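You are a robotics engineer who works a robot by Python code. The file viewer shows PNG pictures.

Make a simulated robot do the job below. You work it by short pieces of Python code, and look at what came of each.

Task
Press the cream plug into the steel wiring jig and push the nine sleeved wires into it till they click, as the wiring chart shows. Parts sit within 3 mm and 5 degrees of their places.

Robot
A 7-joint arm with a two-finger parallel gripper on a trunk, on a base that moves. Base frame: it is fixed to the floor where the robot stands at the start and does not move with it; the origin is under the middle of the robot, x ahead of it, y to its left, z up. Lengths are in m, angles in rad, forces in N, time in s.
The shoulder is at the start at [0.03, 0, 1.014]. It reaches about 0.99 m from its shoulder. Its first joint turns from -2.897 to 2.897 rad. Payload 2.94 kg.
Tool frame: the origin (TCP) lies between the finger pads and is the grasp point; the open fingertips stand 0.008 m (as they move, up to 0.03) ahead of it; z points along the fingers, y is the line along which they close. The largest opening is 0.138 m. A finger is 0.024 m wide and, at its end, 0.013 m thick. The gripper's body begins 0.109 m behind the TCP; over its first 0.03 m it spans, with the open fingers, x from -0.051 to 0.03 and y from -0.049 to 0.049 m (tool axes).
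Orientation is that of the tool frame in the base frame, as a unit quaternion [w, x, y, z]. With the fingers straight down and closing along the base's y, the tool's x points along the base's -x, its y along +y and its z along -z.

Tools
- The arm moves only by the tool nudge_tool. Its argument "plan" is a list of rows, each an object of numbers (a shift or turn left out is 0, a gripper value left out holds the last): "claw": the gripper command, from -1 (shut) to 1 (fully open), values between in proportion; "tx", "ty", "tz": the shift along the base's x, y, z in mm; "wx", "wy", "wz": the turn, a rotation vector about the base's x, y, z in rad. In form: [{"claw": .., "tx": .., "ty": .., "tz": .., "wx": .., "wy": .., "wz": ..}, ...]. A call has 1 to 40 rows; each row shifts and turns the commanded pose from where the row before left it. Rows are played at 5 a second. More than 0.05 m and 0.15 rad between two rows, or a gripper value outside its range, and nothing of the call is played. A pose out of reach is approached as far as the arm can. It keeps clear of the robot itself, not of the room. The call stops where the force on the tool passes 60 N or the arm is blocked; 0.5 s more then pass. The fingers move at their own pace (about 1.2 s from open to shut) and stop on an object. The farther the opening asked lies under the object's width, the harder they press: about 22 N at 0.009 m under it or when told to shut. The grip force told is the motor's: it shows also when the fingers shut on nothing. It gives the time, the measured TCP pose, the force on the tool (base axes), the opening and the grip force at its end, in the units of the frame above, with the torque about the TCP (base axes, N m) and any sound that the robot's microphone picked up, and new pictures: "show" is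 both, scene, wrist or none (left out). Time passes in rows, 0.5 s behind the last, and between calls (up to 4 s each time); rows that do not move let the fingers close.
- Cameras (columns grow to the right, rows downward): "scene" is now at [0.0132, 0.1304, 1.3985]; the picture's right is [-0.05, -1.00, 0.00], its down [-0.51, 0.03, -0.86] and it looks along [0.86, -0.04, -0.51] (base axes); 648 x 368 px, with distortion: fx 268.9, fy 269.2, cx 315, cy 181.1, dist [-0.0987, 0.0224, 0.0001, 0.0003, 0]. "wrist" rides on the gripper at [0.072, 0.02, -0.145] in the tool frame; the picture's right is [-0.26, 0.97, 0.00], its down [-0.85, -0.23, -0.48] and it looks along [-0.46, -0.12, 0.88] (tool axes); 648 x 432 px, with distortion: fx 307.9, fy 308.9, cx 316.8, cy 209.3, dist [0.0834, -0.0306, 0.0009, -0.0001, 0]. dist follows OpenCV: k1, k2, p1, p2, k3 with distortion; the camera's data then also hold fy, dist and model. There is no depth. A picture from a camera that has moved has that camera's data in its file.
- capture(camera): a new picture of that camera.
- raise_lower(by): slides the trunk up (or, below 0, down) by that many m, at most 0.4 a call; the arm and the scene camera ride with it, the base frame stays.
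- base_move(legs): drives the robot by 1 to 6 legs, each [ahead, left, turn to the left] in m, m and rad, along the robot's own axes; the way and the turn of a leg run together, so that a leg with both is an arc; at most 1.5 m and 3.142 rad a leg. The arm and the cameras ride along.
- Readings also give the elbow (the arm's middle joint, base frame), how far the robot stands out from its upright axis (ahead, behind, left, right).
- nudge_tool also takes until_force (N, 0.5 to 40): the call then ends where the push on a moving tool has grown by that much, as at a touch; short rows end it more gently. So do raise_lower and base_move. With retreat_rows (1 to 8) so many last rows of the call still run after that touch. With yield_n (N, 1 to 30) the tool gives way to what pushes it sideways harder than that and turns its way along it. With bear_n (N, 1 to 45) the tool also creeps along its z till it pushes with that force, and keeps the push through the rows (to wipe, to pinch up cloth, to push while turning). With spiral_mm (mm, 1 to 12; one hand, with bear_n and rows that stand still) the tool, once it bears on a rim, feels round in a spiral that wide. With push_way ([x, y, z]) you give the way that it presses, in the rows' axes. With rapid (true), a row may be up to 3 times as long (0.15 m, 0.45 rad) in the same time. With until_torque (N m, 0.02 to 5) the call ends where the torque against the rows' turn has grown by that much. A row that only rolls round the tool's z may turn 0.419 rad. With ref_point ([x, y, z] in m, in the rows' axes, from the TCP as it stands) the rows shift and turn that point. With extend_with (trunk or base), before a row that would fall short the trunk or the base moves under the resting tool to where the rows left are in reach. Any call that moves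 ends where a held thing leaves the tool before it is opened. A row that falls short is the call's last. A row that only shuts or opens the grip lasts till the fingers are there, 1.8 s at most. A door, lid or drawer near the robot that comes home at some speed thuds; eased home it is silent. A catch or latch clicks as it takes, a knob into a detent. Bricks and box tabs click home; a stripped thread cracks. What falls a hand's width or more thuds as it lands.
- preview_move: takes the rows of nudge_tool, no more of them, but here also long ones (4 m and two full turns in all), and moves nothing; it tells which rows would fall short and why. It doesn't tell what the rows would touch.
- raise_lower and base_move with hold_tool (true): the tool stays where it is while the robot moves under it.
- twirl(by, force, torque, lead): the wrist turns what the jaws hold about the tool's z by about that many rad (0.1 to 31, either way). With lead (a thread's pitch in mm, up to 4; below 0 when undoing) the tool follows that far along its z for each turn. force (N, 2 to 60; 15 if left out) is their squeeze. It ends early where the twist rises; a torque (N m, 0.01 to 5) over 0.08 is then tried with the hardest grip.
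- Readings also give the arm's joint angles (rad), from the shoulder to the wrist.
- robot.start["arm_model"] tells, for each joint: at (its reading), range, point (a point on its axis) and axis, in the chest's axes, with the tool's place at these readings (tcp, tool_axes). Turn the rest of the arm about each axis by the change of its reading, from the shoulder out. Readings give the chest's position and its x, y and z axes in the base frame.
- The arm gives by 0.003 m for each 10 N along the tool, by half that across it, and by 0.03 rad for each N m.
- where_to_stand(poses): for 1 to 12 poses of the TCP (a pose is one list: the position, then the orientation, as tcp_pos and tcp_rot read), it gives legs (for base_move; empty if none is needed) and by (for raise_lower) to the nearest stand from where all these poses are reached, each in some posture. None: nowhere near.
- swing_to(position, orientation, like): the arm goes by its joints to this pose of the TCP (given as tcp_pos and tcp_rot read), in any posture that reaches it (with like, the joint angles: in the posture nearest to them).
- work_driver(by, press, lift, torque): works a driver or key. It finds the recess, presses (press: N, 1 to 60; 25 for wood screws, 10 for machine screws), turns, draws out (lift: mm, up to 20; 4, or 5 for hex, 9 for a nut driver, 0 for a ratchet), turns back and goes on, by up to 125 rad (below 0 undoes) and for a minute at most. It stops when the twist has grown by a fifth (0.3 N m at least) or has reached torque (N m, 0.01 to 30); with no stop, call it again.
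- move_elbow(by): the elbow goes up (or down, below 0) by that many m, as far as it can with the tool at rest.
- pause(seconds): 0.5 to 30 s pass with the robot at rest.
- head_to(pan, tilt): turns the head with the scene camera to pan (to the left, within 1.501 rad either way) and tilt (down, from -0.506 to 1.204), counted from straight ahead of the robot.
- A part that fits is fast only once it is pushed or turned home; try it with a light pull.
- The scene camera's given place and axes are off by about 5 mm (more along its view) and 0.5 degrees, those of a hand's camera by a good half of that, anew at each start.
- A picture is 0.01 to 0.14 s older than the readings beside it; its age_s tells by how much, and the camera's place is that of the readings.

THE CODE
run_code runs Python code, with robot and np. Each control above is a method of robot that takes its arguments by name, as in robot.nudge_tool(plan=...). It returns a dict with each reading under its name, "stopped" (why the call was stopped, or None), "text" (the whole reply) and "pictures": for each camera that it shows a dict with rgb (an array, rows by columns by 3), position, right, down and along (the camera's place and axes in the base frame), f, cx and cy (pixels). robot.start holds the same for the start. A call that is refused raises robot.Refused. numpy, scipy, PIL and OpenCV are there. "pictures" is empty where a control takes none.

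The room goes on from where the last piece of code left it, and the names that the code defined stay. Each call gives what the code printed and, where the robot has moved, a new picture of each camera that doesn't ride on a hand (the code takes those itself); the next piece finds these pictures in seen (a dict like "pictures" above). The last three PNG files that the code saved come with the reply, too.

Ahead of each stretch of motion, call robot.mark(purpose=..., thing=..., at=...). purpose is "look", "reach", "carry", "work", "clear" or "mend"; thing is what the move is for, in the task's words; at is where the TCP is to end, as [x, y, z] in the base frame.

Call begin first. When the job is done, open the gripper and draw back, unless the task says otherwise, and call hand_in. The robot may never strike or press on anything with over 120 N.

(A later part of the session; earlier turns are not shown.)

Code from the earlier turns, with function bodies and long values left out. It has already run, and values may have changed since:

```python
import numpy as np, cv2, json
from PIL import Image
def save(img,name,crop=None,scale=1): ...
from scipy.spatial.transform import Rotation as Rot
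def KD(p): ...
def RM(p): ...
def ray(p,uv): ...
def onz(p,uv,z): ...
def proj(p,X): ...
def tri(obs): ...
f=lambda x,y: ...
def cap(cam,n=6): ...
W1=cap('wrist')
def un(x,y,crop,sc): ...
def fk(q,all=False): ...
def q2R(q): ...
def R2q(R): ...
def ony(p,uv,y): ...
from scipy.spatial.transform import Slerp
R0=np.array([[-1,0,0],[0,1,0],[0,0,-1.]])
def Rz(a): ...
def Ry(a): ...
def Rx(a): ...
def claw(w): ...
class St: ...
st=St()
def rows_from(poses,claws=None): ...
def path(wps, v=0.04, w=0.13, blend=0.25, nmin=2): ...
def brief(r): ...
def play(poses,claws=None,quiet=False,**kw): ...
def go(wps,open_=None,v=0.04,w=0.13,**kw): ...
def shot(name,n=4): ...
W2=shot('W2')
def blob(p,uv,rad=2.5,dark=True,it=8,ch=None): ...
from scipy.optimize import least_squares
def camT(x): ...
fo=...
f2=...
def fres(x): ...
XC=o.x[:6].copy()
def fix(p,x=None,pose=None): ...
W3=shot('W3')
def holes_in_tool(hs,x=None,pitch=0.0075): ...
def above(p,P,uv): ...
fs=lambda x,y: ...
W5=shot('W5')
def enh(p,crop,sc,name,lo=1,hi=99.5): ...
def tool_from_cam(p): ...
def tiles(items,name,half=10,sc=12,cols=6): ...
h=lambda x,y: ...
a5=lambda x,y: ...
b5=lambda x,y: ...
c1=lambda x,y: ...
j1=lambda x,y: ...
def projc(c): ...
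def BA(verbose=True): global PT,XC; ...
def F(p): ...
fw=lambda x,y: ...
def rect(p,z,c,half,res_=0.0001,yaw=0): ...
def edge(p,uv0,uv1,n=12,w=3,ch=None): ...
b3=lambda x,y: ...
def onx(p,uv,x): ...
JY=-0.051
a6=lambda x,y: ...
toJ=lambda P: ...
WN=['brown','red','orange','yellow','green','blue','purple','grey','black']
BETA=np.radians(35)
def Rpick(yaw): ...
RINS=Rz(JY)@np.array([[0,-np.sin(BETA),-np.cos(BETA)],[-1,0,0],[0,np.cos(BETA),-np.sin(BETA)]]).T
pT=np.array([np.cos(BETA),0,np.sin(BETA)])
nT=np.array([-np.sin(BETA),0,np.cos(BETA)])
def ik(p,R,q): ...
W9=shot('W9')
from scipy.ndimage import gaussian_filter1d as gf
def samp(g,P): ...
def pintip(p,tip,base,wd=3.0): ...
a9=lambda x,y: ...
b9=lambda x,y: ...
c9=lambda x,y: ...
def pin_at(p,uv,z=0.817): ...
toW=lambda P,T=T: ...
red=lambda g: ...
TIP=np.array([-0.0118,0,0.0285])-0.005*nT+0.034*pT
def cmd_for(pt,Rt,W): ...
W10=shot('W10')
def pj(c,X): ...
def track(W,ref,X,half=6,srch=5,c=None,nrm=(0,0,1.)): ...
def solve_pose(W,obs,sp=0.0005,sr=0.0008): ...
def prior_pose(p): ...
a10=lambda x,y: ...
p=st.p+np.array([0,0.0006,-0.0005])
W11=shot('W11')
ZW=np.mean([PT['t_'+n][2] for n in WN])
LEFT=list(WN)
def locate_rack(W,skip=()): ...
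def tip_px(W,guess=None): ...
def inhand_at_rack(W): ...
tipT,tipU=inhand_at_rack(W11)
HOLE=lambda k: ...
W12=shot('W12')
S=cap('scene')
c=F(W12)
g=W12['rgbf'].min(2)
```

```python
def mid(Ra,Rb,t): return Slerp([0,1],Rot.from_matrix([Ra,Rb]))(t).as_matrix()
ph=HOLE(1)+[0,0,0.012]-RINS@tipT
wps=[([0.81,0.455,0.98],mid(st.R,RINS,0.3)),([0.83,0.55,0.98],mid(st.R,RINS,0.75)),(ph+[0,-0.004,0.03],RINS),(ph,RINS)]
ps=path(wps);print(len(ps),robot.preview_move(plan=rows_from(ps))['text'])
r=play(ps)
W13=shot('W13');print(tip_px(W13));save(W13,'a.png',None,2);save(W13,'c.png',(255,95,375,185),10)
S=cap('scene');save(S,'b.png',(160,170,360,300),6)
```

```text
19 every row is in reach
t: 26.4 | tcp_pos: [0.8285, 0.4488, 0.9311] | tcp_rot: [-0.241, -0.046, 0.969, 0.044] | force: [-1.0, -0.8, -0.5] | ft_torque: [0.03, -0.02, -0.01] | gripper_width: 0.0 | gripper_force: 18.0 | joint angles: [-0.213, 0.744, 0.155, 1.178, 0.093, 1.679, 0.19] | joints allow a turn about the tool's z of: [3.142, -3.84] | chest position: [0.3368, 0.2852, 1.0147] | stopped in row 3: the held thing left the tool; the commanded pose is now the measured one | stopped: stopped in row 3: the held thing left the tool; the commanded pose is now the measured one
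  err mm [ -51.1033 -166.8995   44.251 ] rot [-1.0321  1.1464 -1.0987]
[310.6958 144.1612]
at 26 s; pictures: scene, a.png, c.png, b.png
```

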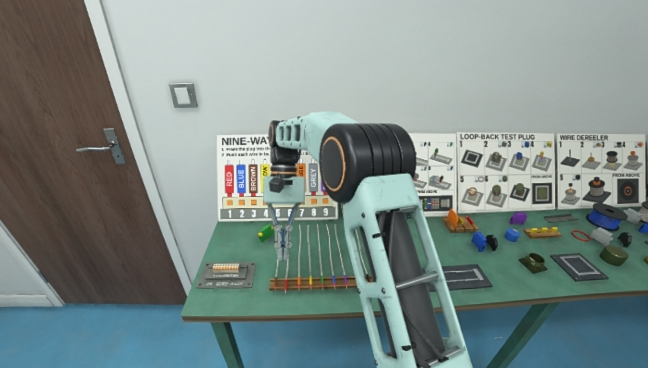

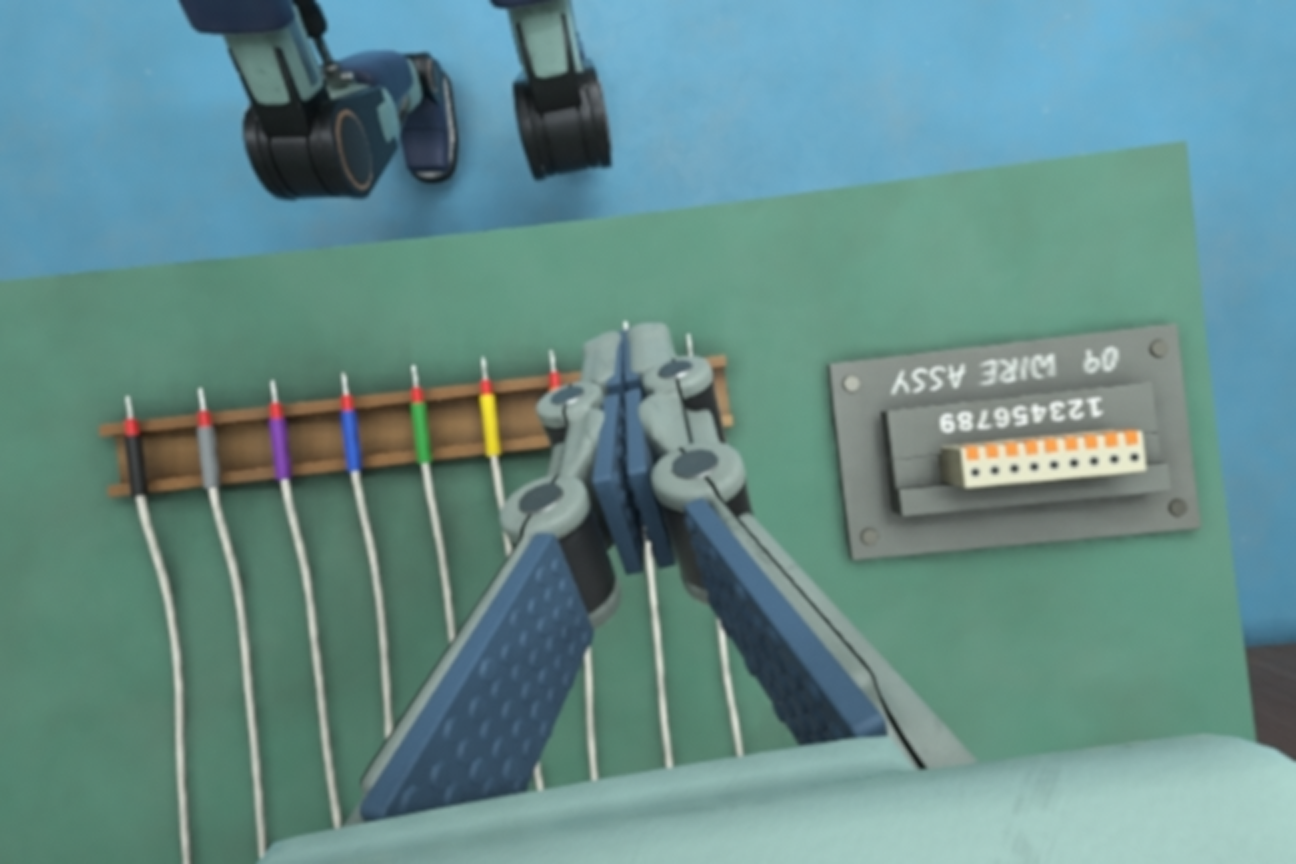

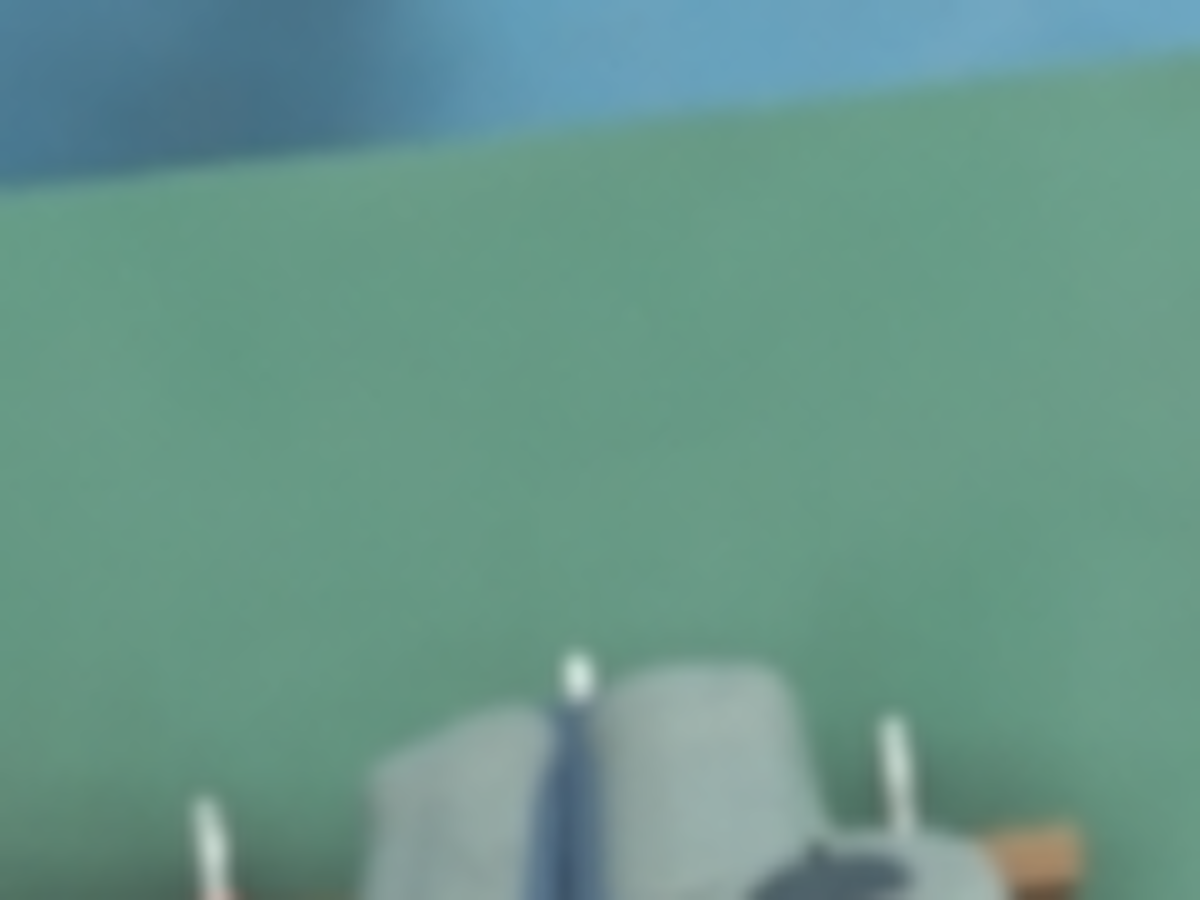

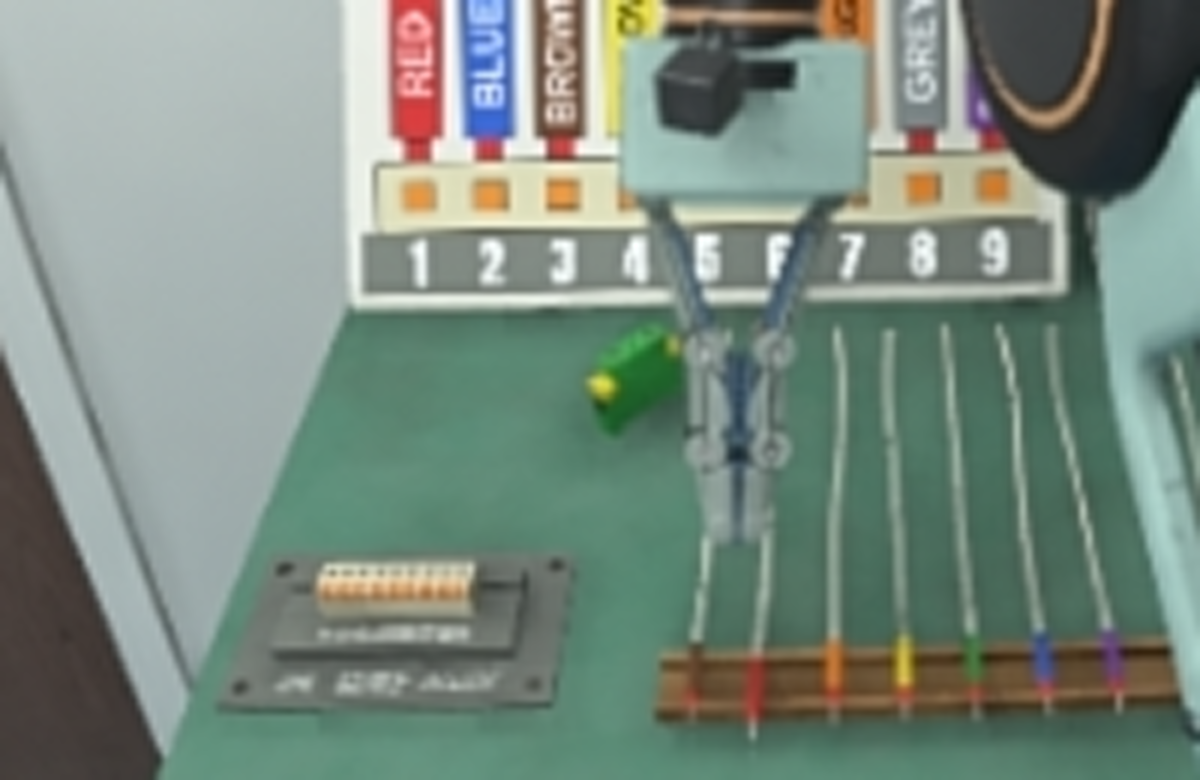

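```python
st.p,st.R=prior_pose(W13);W13['cmd']=(st.p.copy(),st.R.copy())
def play(poses,claws=None,quiet=False,**kw):
    rows=rows_from(poses,claws); r=robot.nudge_tool(plan=rows,**kw); st.r=r
    if r['stopped'] is None and not kw.get('bear_n') and not kw.get('yield_n'): st.p,st.R=poses[-1][0].copy(),poses[-1][1].copy()
    else: st.p=np.array(r['tcp_pos']); st.R=q2R(r['tcp_rot'])
    if not quiet or r['stopped']:
        brief(r); print('  err mm',((np.array(r['tcp_pos'])-poses[-1][0])*1000).round(1),'rot',Rot.from_matrix(q2R(r['tcp_rot'])@poses[-1][1].T).as_rotvec())
    return r
def brief(r):
    t=r['text'].split('\n'); skip=('elbow','trunk','robot x','stands','chest','head pan','joints allow','tcp_rot')
    print(' | '.join(x for x in t if not x.startswith(skip)))
c=camT(XC)
caps=[(W1,h(249,507),h(1053,316)),(W2,un(128,388,(220,140),6),un(982,180,(220,140),6)),(W3,un(253,612,(200,80),5),un(866,465,(200,80),5)),(W9,un(255,542,(220,110),6),un(841,399,(220,110),6)),(W10,a10(204,561),a10(938,381)),(W11,a10(300,543),a10(835,414)),(W13,h(568,397),h(676,369))]
for W,a,b in caps:
    w=W['r']['gripper_width'];A=onx(c,a,0.0145);B=onx(c,b,0.0145);print(w,A*1e3,B*1e3,(B[1]-A[1]-w)*1e3,(A[1]+B[1])*500)
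Image.fromarray(np.hstack([enh(W,(x,155,x+45,225),10,None,1,90) for W,x in [(W2,255),(W3,263),(W9,273)]])).save('a.png')
Image.fromarray(np.hstack([enh(W,(x,155,x+45,225),10,None,1,90) for W,x in [(W10,276),(W12,286),(W13,290)]])).save('b.png')
```

```text
0.1378 [ 14.5    -80.2    -33.6027] [ 14.5     82.5803 -33.901 ] 24.980234950393392 1.1901607449523732
0.0419 [ 14.5    -32.8246 -12.4494] [ 14.5     35.3558 -13.0599] 26.280379491270704 1.2655743161936321
0.0319 [ 14.5    -28.1505 -12.4789] [ 14.5     30.5843 -13.5006] 26.834735009089428 1.2169098154765634
0.0201 [ 14.5    -22.0543 -13.4263] [ 14.5     24.6224 -13.7532] 26.57667997278173 1.2840769203948683
0.0168 [ 14.5    -20.4926 -13.9909] [ 14.5     23.2311 -14.1565] 26.923705214847505 1.3692252632259687
0.0058 [ 14.5    -14.5082 -14.7642] [ 14.5     17.2259 -15.1567] 25.934098422772113 1.358853849385883
0.0 [ 14.5    -11.0009 -17.426 ] [ 14.5     14.2756 -16.6514] 25.27652748975805 1.6373640673177456
at 26 s; pictures: a.png, b.png
```

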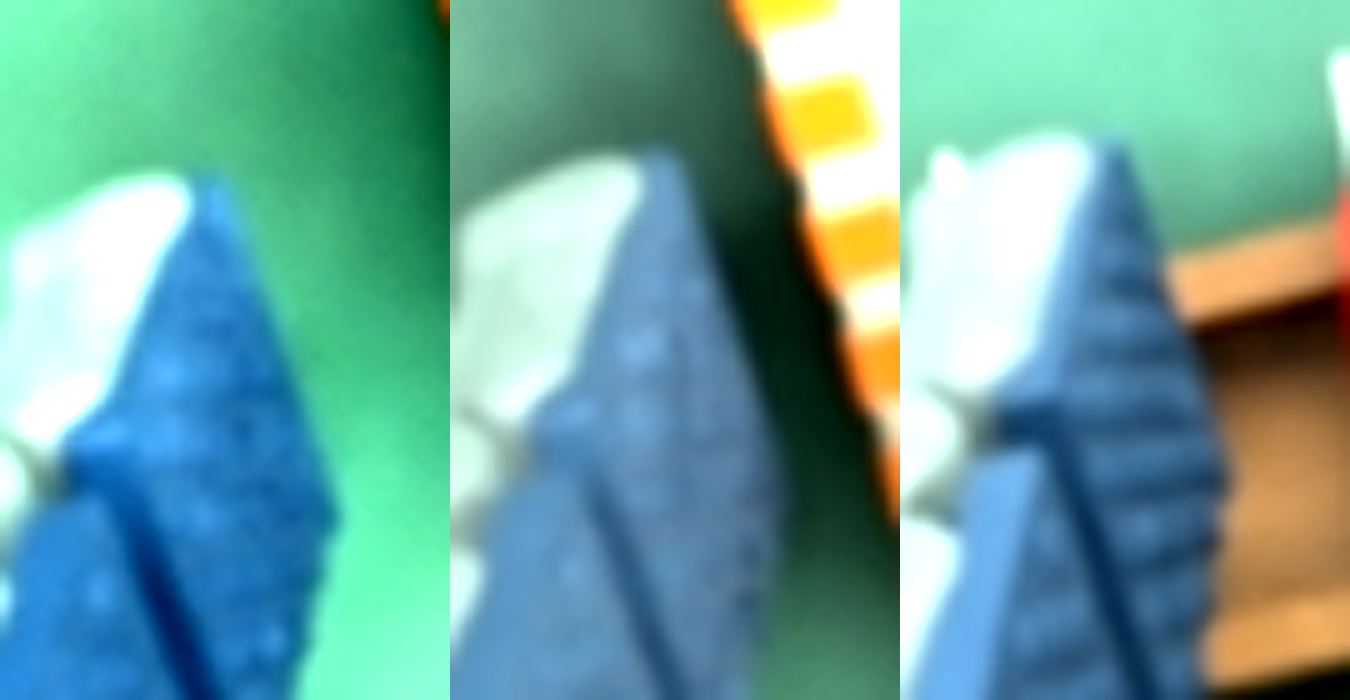

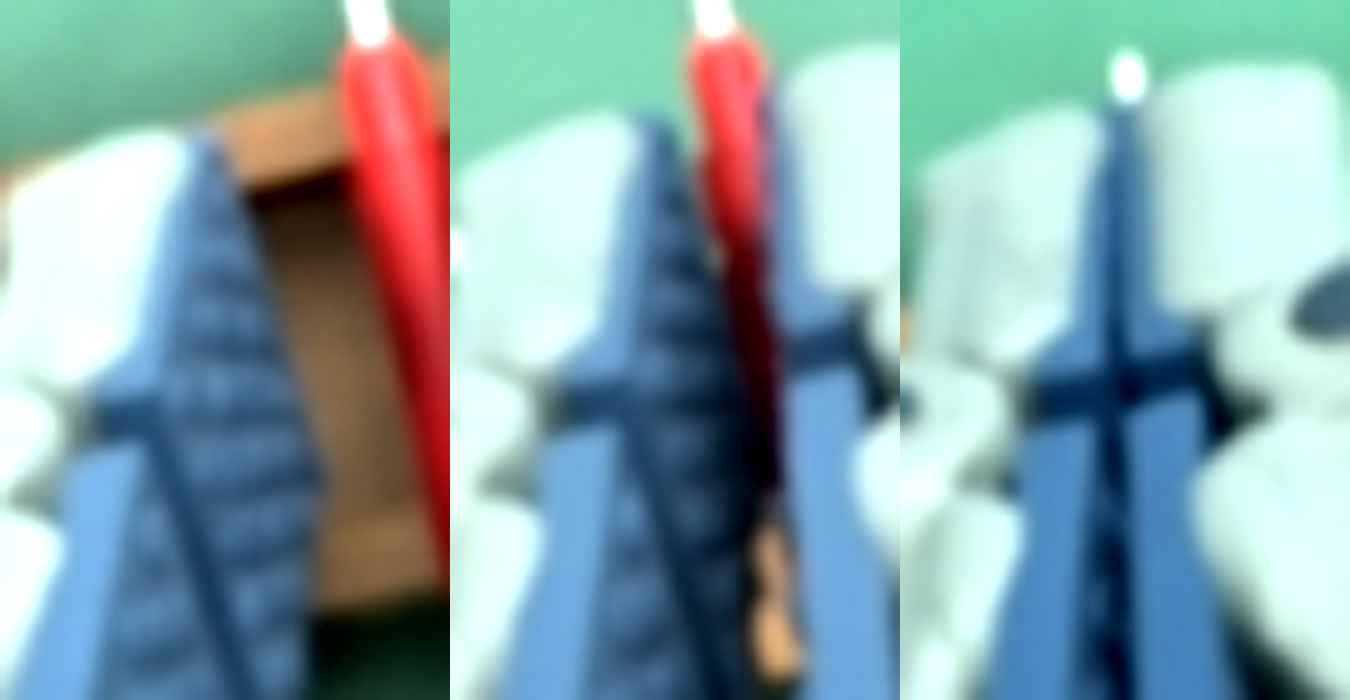

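```python
zc={0.1378:-33.75,0.0419:-12.75,0.0319:-12.95,0.0201:-13.65,0.0168:-14.05,0.0058:-15.4,0.0:-16.5}
pts=[(0.1378,1,1,fo[0][0]),(0.1378,-1,1,fo[1][0]),(0.1378,1,-1,fo[4][0]),(0.1378,-1,-1,fo[5][0]),
 (0.0419,1,-1,un(226,175,(255,155),10)),(0.0419,-1,-1,un(341,515,(255,155),10)),(0.0419,1,1,f2[0][0]),
 (0.0319,1,-1,un(678-450,152,(263,155),10)),(0.0319,-1,-1,un(790-450,500,(263,155),10)),
 (0.0201,1,-1,un(1127-900,142,(273,155),10)),(0.0201,-1,-1,un(1234-900,485,(273,155),10)),(0.0201,1,1,c9(806,172)),
 (0.0168,1,-1,un(219,135,(276,155),10)),(0.0168,-1,-1,un(328,480,(276,155),10)),(0.0168,1,1,a10(696,245)),(0.0,1,-1,un(1122-900,105,(290,155),10))]
c=camT(XC)
def rs(x): return np.concatenate([pj(c,np.array([x[0]+sx*x[1],x[2]+sy*(w*500+x[4]),zc[w]*1.014+x[3]])/1e3)[0]-u for w,sx,sy,u in pts])
o=least_squares(rs,[0,12,1,38,0]);print(o.x,o.fun.round(1),np.sqrt(np.diag(np.linalg.inv(o.jac.T@o.jac)))*0.4)
print({w:round(z*1.014+o.x[3],1) for w,z in zc.items()})
COR=np.array([o.x[0]-o.x[1],0,zc[0.0058]*1.014+o.x[3]])/1e3
print('corner beyond axis mm',(COR-tipT)@nT*1e3,'s_c',(tipT-COR)@pT*1e3)
locate_rack(W13)
u=pintip(W13,h(626,320),h(627,338));print(u,onz(F(W13),u,ZW),toW(onz(F(W13),u,ZW),PT['t_red']))
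for q in [(648,545),(655,620),(662,700),(669,760)]: print(toW(onz(F(W13),h(*q),0.8055),PT['t_red']))
S13=S;save(S13,'a.png',(266,265,316,300),24)
enh(W12,(70,220,160,290),14,'b.png')
enh(W13,(335,160,375,220),14,'c.png')
```

```text
[ 0.6706 11.7004  1.0819 38.1304  0.0744] [-0.1 -0.4 -0.1 -1.1  0.2  0.5  0.   0.2 -0.2  0.1  0.5  0.4  0.  -0.3 -0.2  0.4  0.3  0.2 -0.4 -0.6  0.1 -0.   0.2  0.4  0.1 -0.4  0.3  0.2 -0.4
  0.1 -0.2  0.5] [0.1531 0.0688 0.061  0.3264 0.0893]
{0.1378: np.float64(3.9), 0.0419: np.float64(25.2), 0.0319: np.float64(25.0), 0.0201: np.float64(24.3), 0.0168: np.float64(23.9), 0.0058: np.float64(22.5), 0.0: np.float64(21.4)}
corner beyond axis mm -0.8183893543867261 s_c 37.122402843651706
 pose corr [ 0.17 -0.11 -0.19 -0.34  0.02 -1.15] n 12 res px [0.3 0.2 0.2 0.1 0.2 0.  0.1 0.2 0.1 0.4 0.2 0.2]
[312.4758 160.266 ] [0.7889 0.4503 0.8146] [-8.94  3.63 -0.  ]
[93.74  2.19 -9.14]
[128.11   1.5   -9.14]
[164.14   0.56  -9.14]
[190.78   0.66  -9.14]
at 26 s; pictures: a.png, b.png, c.png
```

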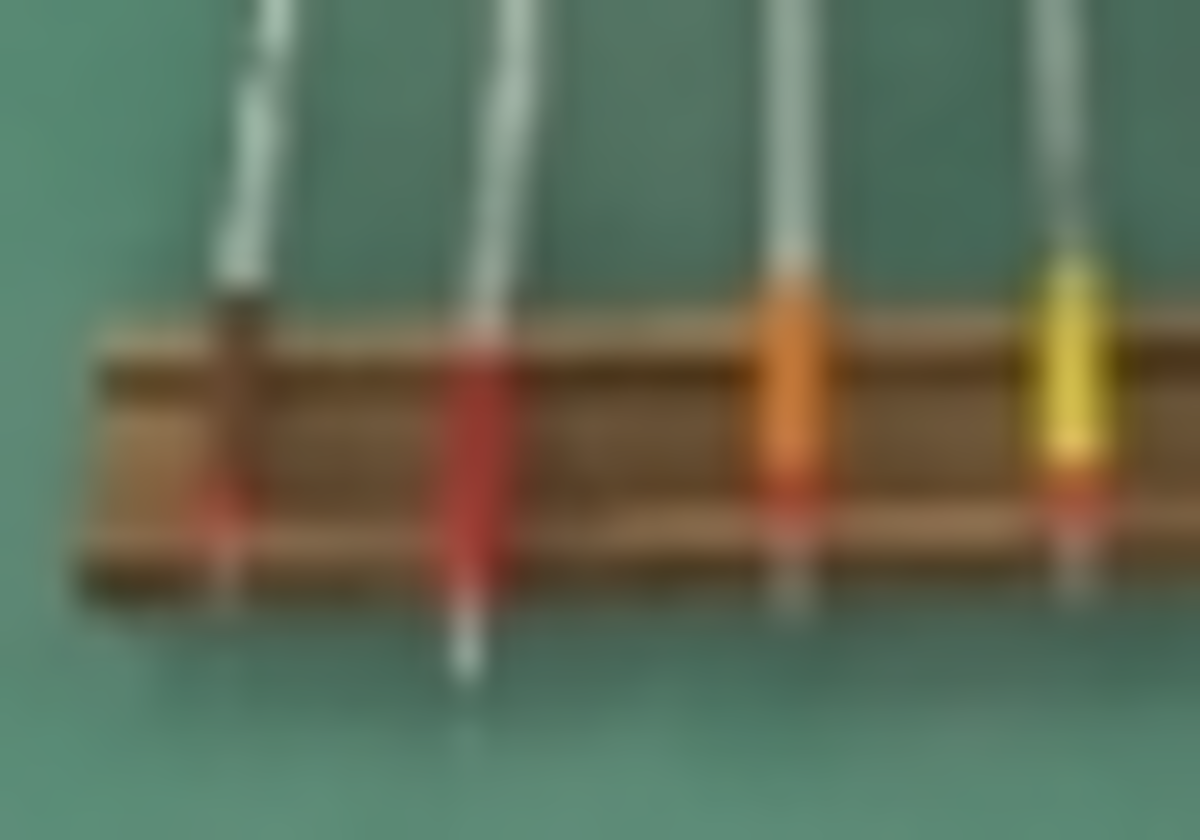

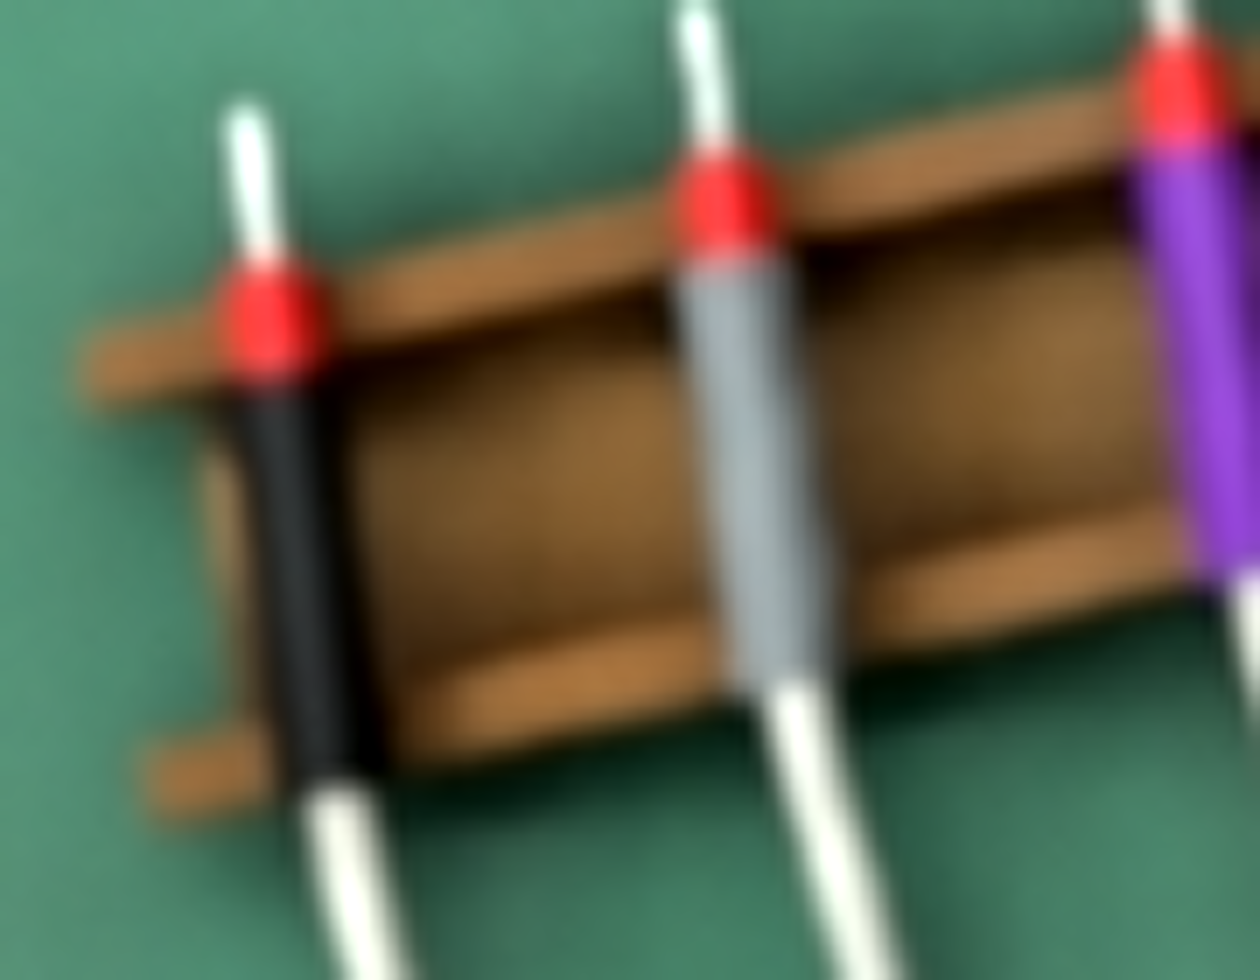

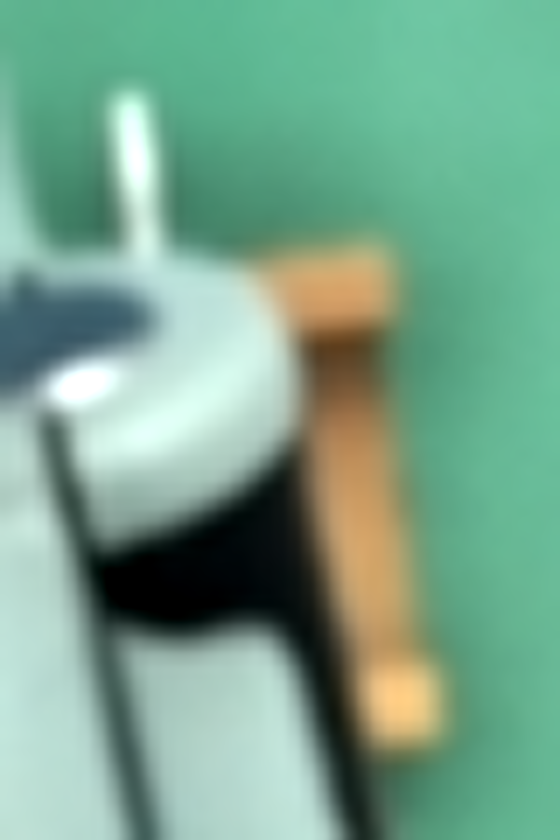

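```python
Y0=0.00108;COR[1]=Y0
TIP=COR-0.0053*nT+0.034*pT;print(TIP)
c=F(W13);Tred=onz(c,u,ZW+0.0016)
RPr=Rz(-0.066)@Ry(BETA+0.06)@R0
pt=Tred-RPr@TIP
robot.mark(purpose='mend',thing='red sleeved wire',at=pt.tolist())
r=go([(pt+[0,0,0.04],RPr),(pt+[0,0,0.012],RPr)],open_=0.016,v=0.025)
W14=shot('W14');enh(W14,(240,130,400,240),8,'a.png');locate_rack(W14)
for n,a,b in [('rkBL',(W10,h(804,388)),(W13,un(445,748,(335,160),14))),('rkFL',(W10,a10(1196,97)),(W1,c1(1053,86))),('rkFR',(W9,a9(58,452)),(W1,c1(50,368))),('rkBR',(W9,a9(92,688)),(W1,c1(77,465))),('baseR',(W12,un(215,540,(70,220),14)),(W1,c1(67,415)))]:
    print(n,tri([(F(a[0]),a[1]),(F(b[0]),b[1])]))
```

```text
[0.0199 0.0011 0.0377]
t: 27.8 | tcp_pos: [0.8282, 0.447, 0.8457] | force: [0.0, -0.5, 0.1] | ft_torque: [0.03, 0.0, -0.03] | gripper_width: 0.0159 | gripper_force: 0.0 | joint angles: [-0.234, 0.988, 0.115, 1.051, 0.115, 1.742, 0.319]
  err mm [0.2 0.3 0.3] rot [ 0.001  -0.0002  0.0021]
 pose corr [-1.7   0.9  -1.    0.38  0.03 -0.36] n 12 res px [0.2 0.1 0.1 0.1 0.2 0.1 0.1 0.  0.1 0.1 0.1 0. ]
rkBL (array([0.8435, 0.4903, 0.8128]), [np.float64(0.15), np.float64(0.15)])
rkFL (array([0.8109, 0.4926, 0.8108]), [np.float64(0.08), np.float64(0.08)])
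rkFR (array([0.7964, 0.2126, 0.8114]), [np.float64(0.23), np.float64(0.23)])
rkBR (array([0.8285, 0.2107, 0.8102]), [np.float64(0.36), np.float64(0.36)])
baseR (array([0.812 , 0.2131, 0.8069]), [np.float64(1.34), np.float64(1.34)])
at 28 s; pictures: scene, a.png
```

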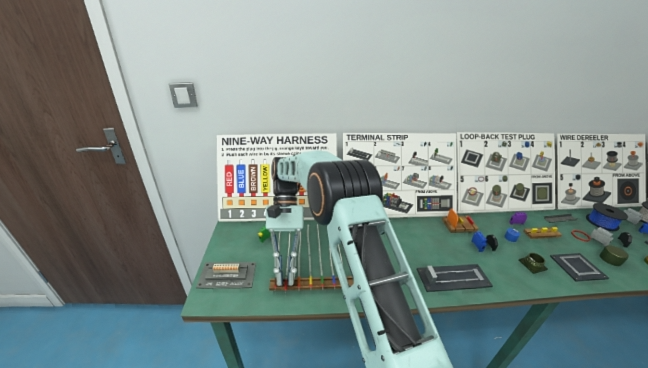

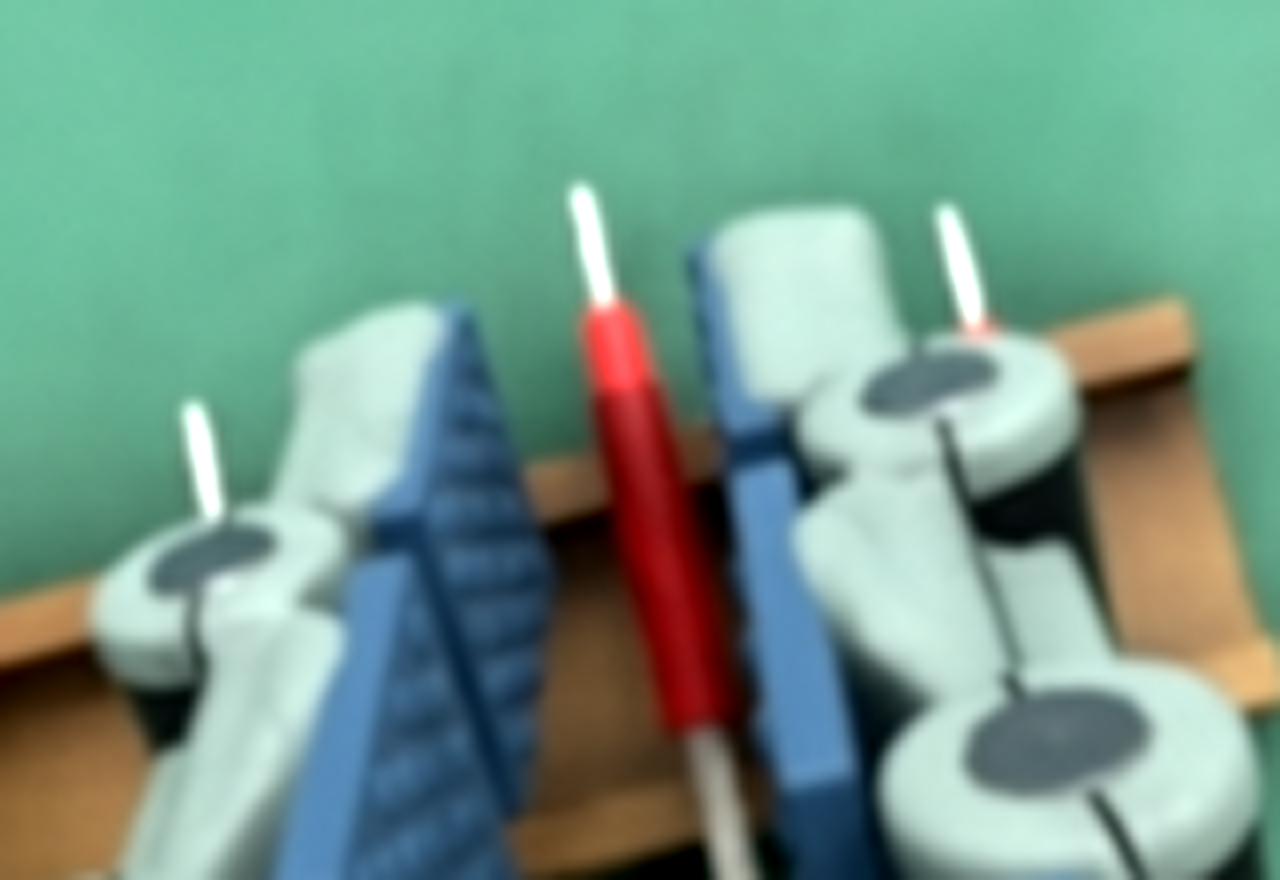

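```python
def along_edge(W,uv,d,ch,w=2.5):
    g=ch(W['rgbf']);d=np.array(d,float)/np.linalg.norm(d);n=np.array([-d[1],d[0]]);tt=np.arange(-w,w+.01,0.05)
    v=samp(g,np.array(uv)+tt[None,:,None]*d+np.array([-1,0,1])[:,None,None]*n).mean(0);return np.array(uv)+d*tt[np.argmax(np.abs(gf(v,14,order=1,mode='nearest')))]
G=lambda g:g[...,1]
for W,t,b,m in [(W10,(561,106),(683,663),(584,232)),(W14,(578,182),(702,730),(603,306))]:
    ut=pintip(W,a10(*t),a10(*m));d=np.subtract(b,t);ub=along_edge(W,a10(*b),d,G);um=along_edge(W,a10(*m),d,G)
    for tilt in ([0] if W is W10 else [0,0.03,0.06,0.09]):
        A=onz(F(W),ut,ZW+tilt*0.0255);B=onz(F(W),ub,ZW-tilt*0.0185);M=onz(F(W),um,ZW+tilt*0.0155)
        print(W['name'],tilt,A,B,np.linalg.norm(B-A)*1e3,np.linalg.norm(B-M)*1e3,np.arctan2(*(B-A)[1::-1]))
print(tri([(F(W14),ut),(F(W13),u)]))
```

```text
W10 0 [0.7977 0.4464 0.8146] [0.8414 0.4439 0.8146] 43.82916270668388 33.917678090137436 -0.05802697595920203
W14 0 [0.7886 0.4503 0.8146] [0.833  0.4477 0.8146] 44.56817037490947 34.512614358347726 -0.05763925142102683
W14 0.03 [0.7888 0.4504 0.8154] [0.833  0.4477 0.8141] 44.216812655239195 34.29544311233819 -0.060507705871463764
W14 0.06 [0.7891 0.4504 0.8162] [0.8329 0.4476 0.8135] 43.905851837556604 34.1092639399453 -0.06342470893518637
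W14 0.09 [0.7894 0.4505 0.8169] [0.8328 0.4476 0.813 ] 43.636151562045896 33.95458665052107 -0.06639145273434313
(array([0.7892, 0.4504, 0.8162]), [np.float64(0.04), np.float64(0.04)])
at 28 s; pictures: none, as the robot has not moved
```

```python
Tred=np.array([0.7892,0.4504,0.8163]);RPr=Rz(-0.064)@Ry(BETA+0.068)@R0
def off(W,X,t=None):
    pp,RR=W['pose'];d=RR.T@(X-pp)-(TIP if t is None else t);print(' off p,y,n',np.round([d@pT*1e3,d[1]*1e3,d@nT*1e3],2));return RR@d
pc,Rc=cmd_for(Tred-RPr@TIP,RPr,W14)
r=go([(pc,Rc)],v=0.006,open_=0.013)
W15=shot('W15');locate_rack(W15);d=off(W15,Tred);enh(W15,(240,120,400,230),8,'a.png')
```

```text
t: 28.9 | tcp_pos: [0.8308, 0.4459, 0.833] | force: [-1.0, 0.5, -0.3] | ft_torque: [-0.02, 0.04, 0.01] | gripper_width: 0.0127 | gripper_force: 0.0 | joint angles: [-0.237, 1.021, 0.112, 1.025, 0.112, 1.747, 0.321]
  err mm [ 1.1 -0.5 -0.8] rot [-0.0033  0.0022 -0.0006]
 pose corr [-0.91  0.03 -0.15  0.33 -0.1   0.73] n 12 res px [0.1 0.1 0.3 0.2 0.4 0.2 0.1 0.2 0.2 0.2 0.1 0.1]
 off p,y,n [0.96 0.77 0.61]
at 29 s; pictures: scene, a.png
```

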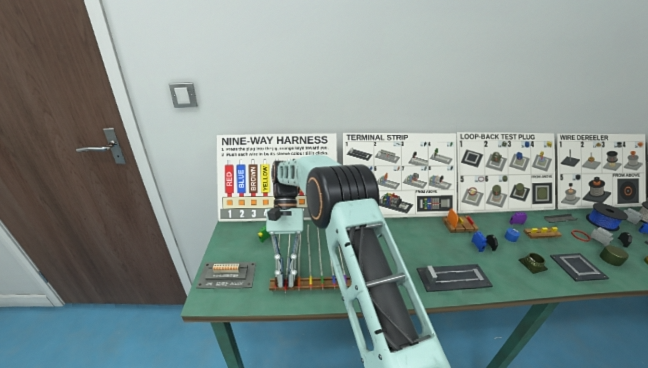

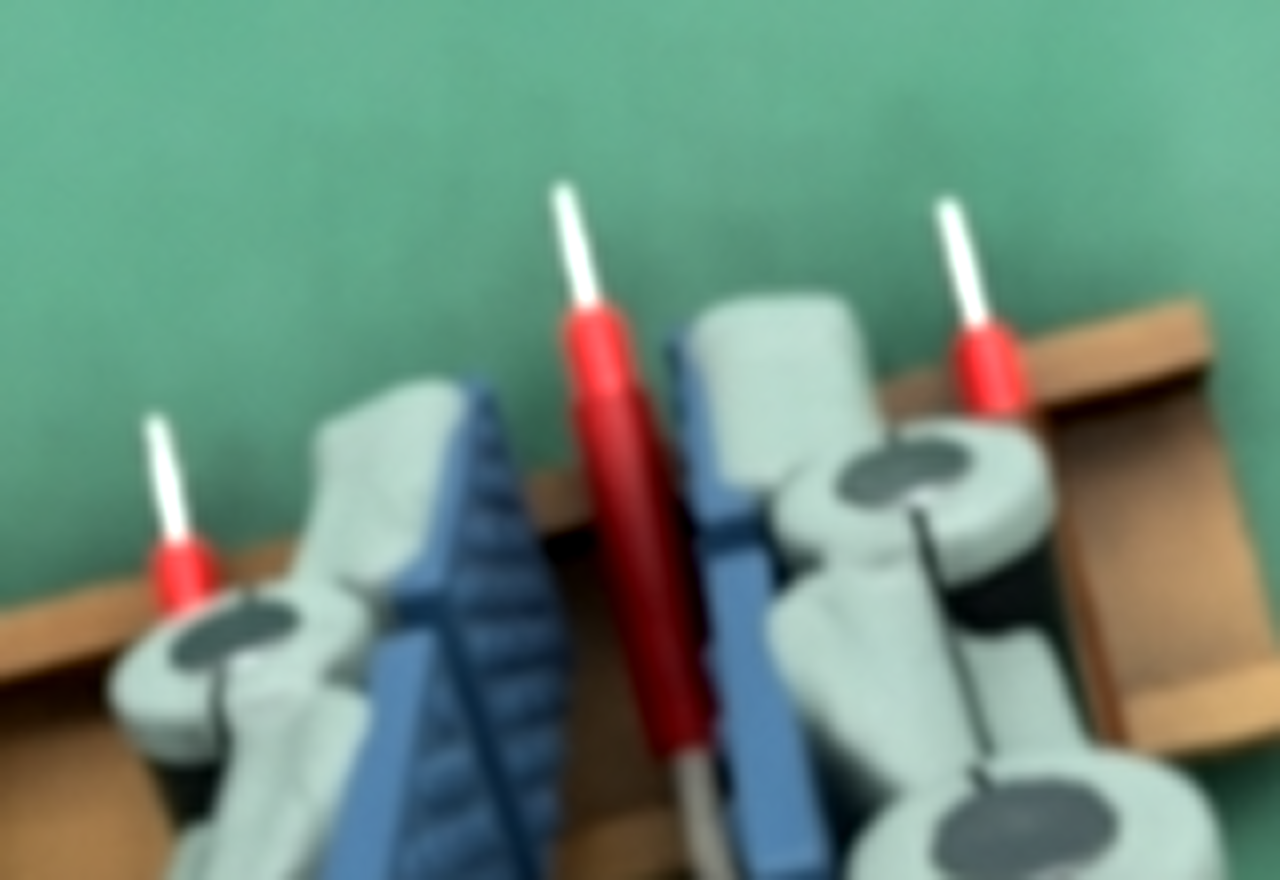

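```python
p=st.p+d*[0.6,0.9,1.0]
r=play([(p,st.R)]*3,[None,-1,-1])
W16=shot('W16');locate_rack(W16);off(W16,Tred)
def inhand_at_rack(W,z=None):
    u=tip_px(W);pp,RR=W['pose'];X=onz(F(W),u,ZW if z is None else z);t=RR.T@(X-pp);d=t-TIP;e=ony(camT(XC),u,Y0)-TIP
    print(' tip px',u.round(2),'off p,y,n',np.round([d@pT*1e3,d[1]*1e3,d@nT*1e3],2),'by parallax n',round(e@nT*1e3,2));return t,u
tipT,tipU=inhand_at_rack(W16,Tred[2]);enh(W16,(240,120,400,230),8,'a.png')
```

```text
t: 29.8 | tcp_pos: [0.8283, 0.4467, 0.8327] | force: [0.9, -0.8, -0.8] | mean force: [-0.19, -0.07, -0.02] | ft_torque: [0.02, -0.02, 0.02] | gripper_width: 0.0058 | gripper_force: 20.8 | joint angles: [-0.237, 1.019, 0.113, 1.03, 0.112, 1.744, 0.323]
  err mm [-0.8 -0.5 -0.6] rot [-0.0008  0.0022  0.0007]
 pose corr [ 0.3   0.41 -0.03 -0.08 -0.17 -0.29] n 12 res px [0.2 0.1 0.  0.1 0.4 0.3 0.1 0.2 0.1 0.1 0.1 0.1]
 off p,y,n [-0.03 -0.16  0.65]
 tip px [308.44 144.1 ] off p,y,n [ 0.39 -0.18  0.68] by parallax n -1.01
at 30 s; pictures: scene, a.png
```

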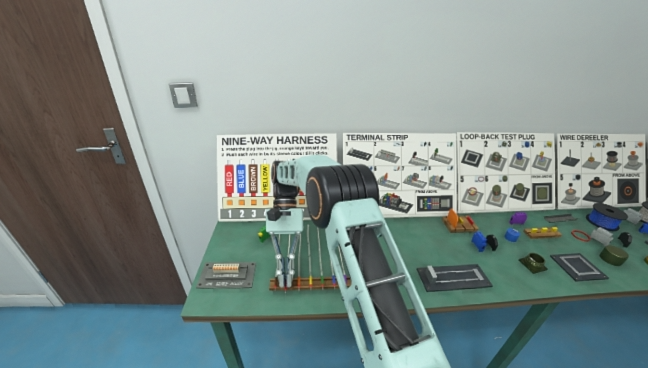

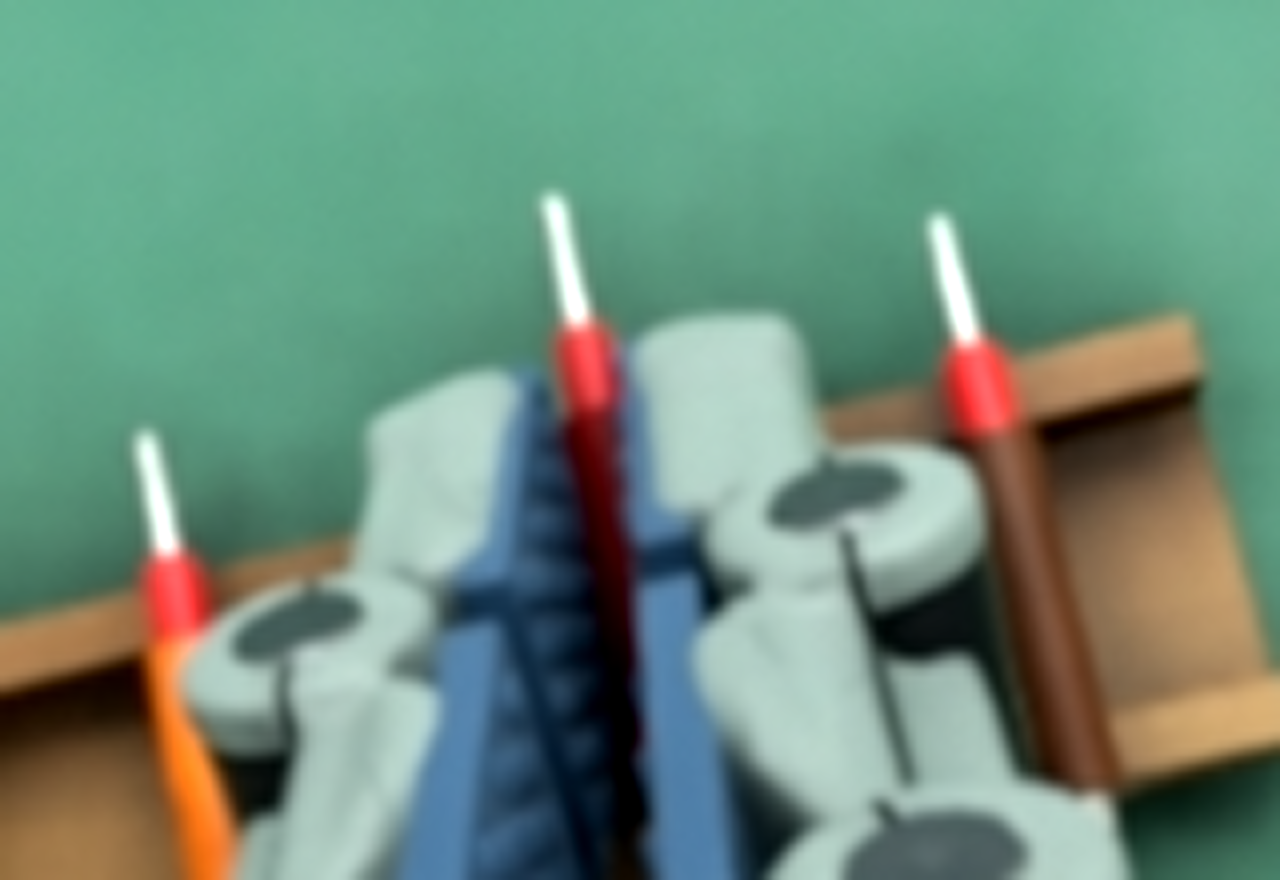

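```python
def carry(k,tipT,hov=0.012):
    ph=HOLE(k)+[0,0,hov]-RINS@tipT;y0=st.p[1]
    wps=[(st.p+[-0.003,0,0.05],st.R),([0.81,y0+0.12*(ph[1]-y0),0.965],mid(st.R,RINS,0.3)),([0.835,y0+0.7*(ph[1]-y0),0.965],mid(st.R,RINS,0.75)),(ph+[0,-0.012,0.03],RINS),(ph,RINS)]
    return path(wps,v=0.035)
robot.mark(purpose='carry',thing='red sleeved wire',at=(HOLE(1)-RINS@tipT).tolist())
ps=carry(1,tipT);print(len(ps),robot.preview_move(plan=rows_from(ps))['text'])
r=play(ps)
W17=shot('W17');print(tip_px(W17));save(W17,'a.png',None,2);save(W17,'c.png',(255,95,375,185),10)
S=cap('scene');save(S,'b.png',(160,170,360,300),6)
```

```text
21 every row is in reach
t: 34.5 | tcp_pos: [0.8806, 0.6198, 0.8843] | force: [-0.2, 0.3, -0.4] | ft_torque: [0.02, -0.02, -0.02] | gripper_width: 0.0058 | gripper_force: 20.4 | joint angles: [0.302, 0.853, 0.817, 1.723, 0.661, 0.59, -1.873]
  err mm [ 0.6 -1.3  0.2] rot [ 0.0054  0.0008 -0.0059]
[304.2755 141.8534]
at 35 s; pictures: scene, a.png, c.png, b.png
```

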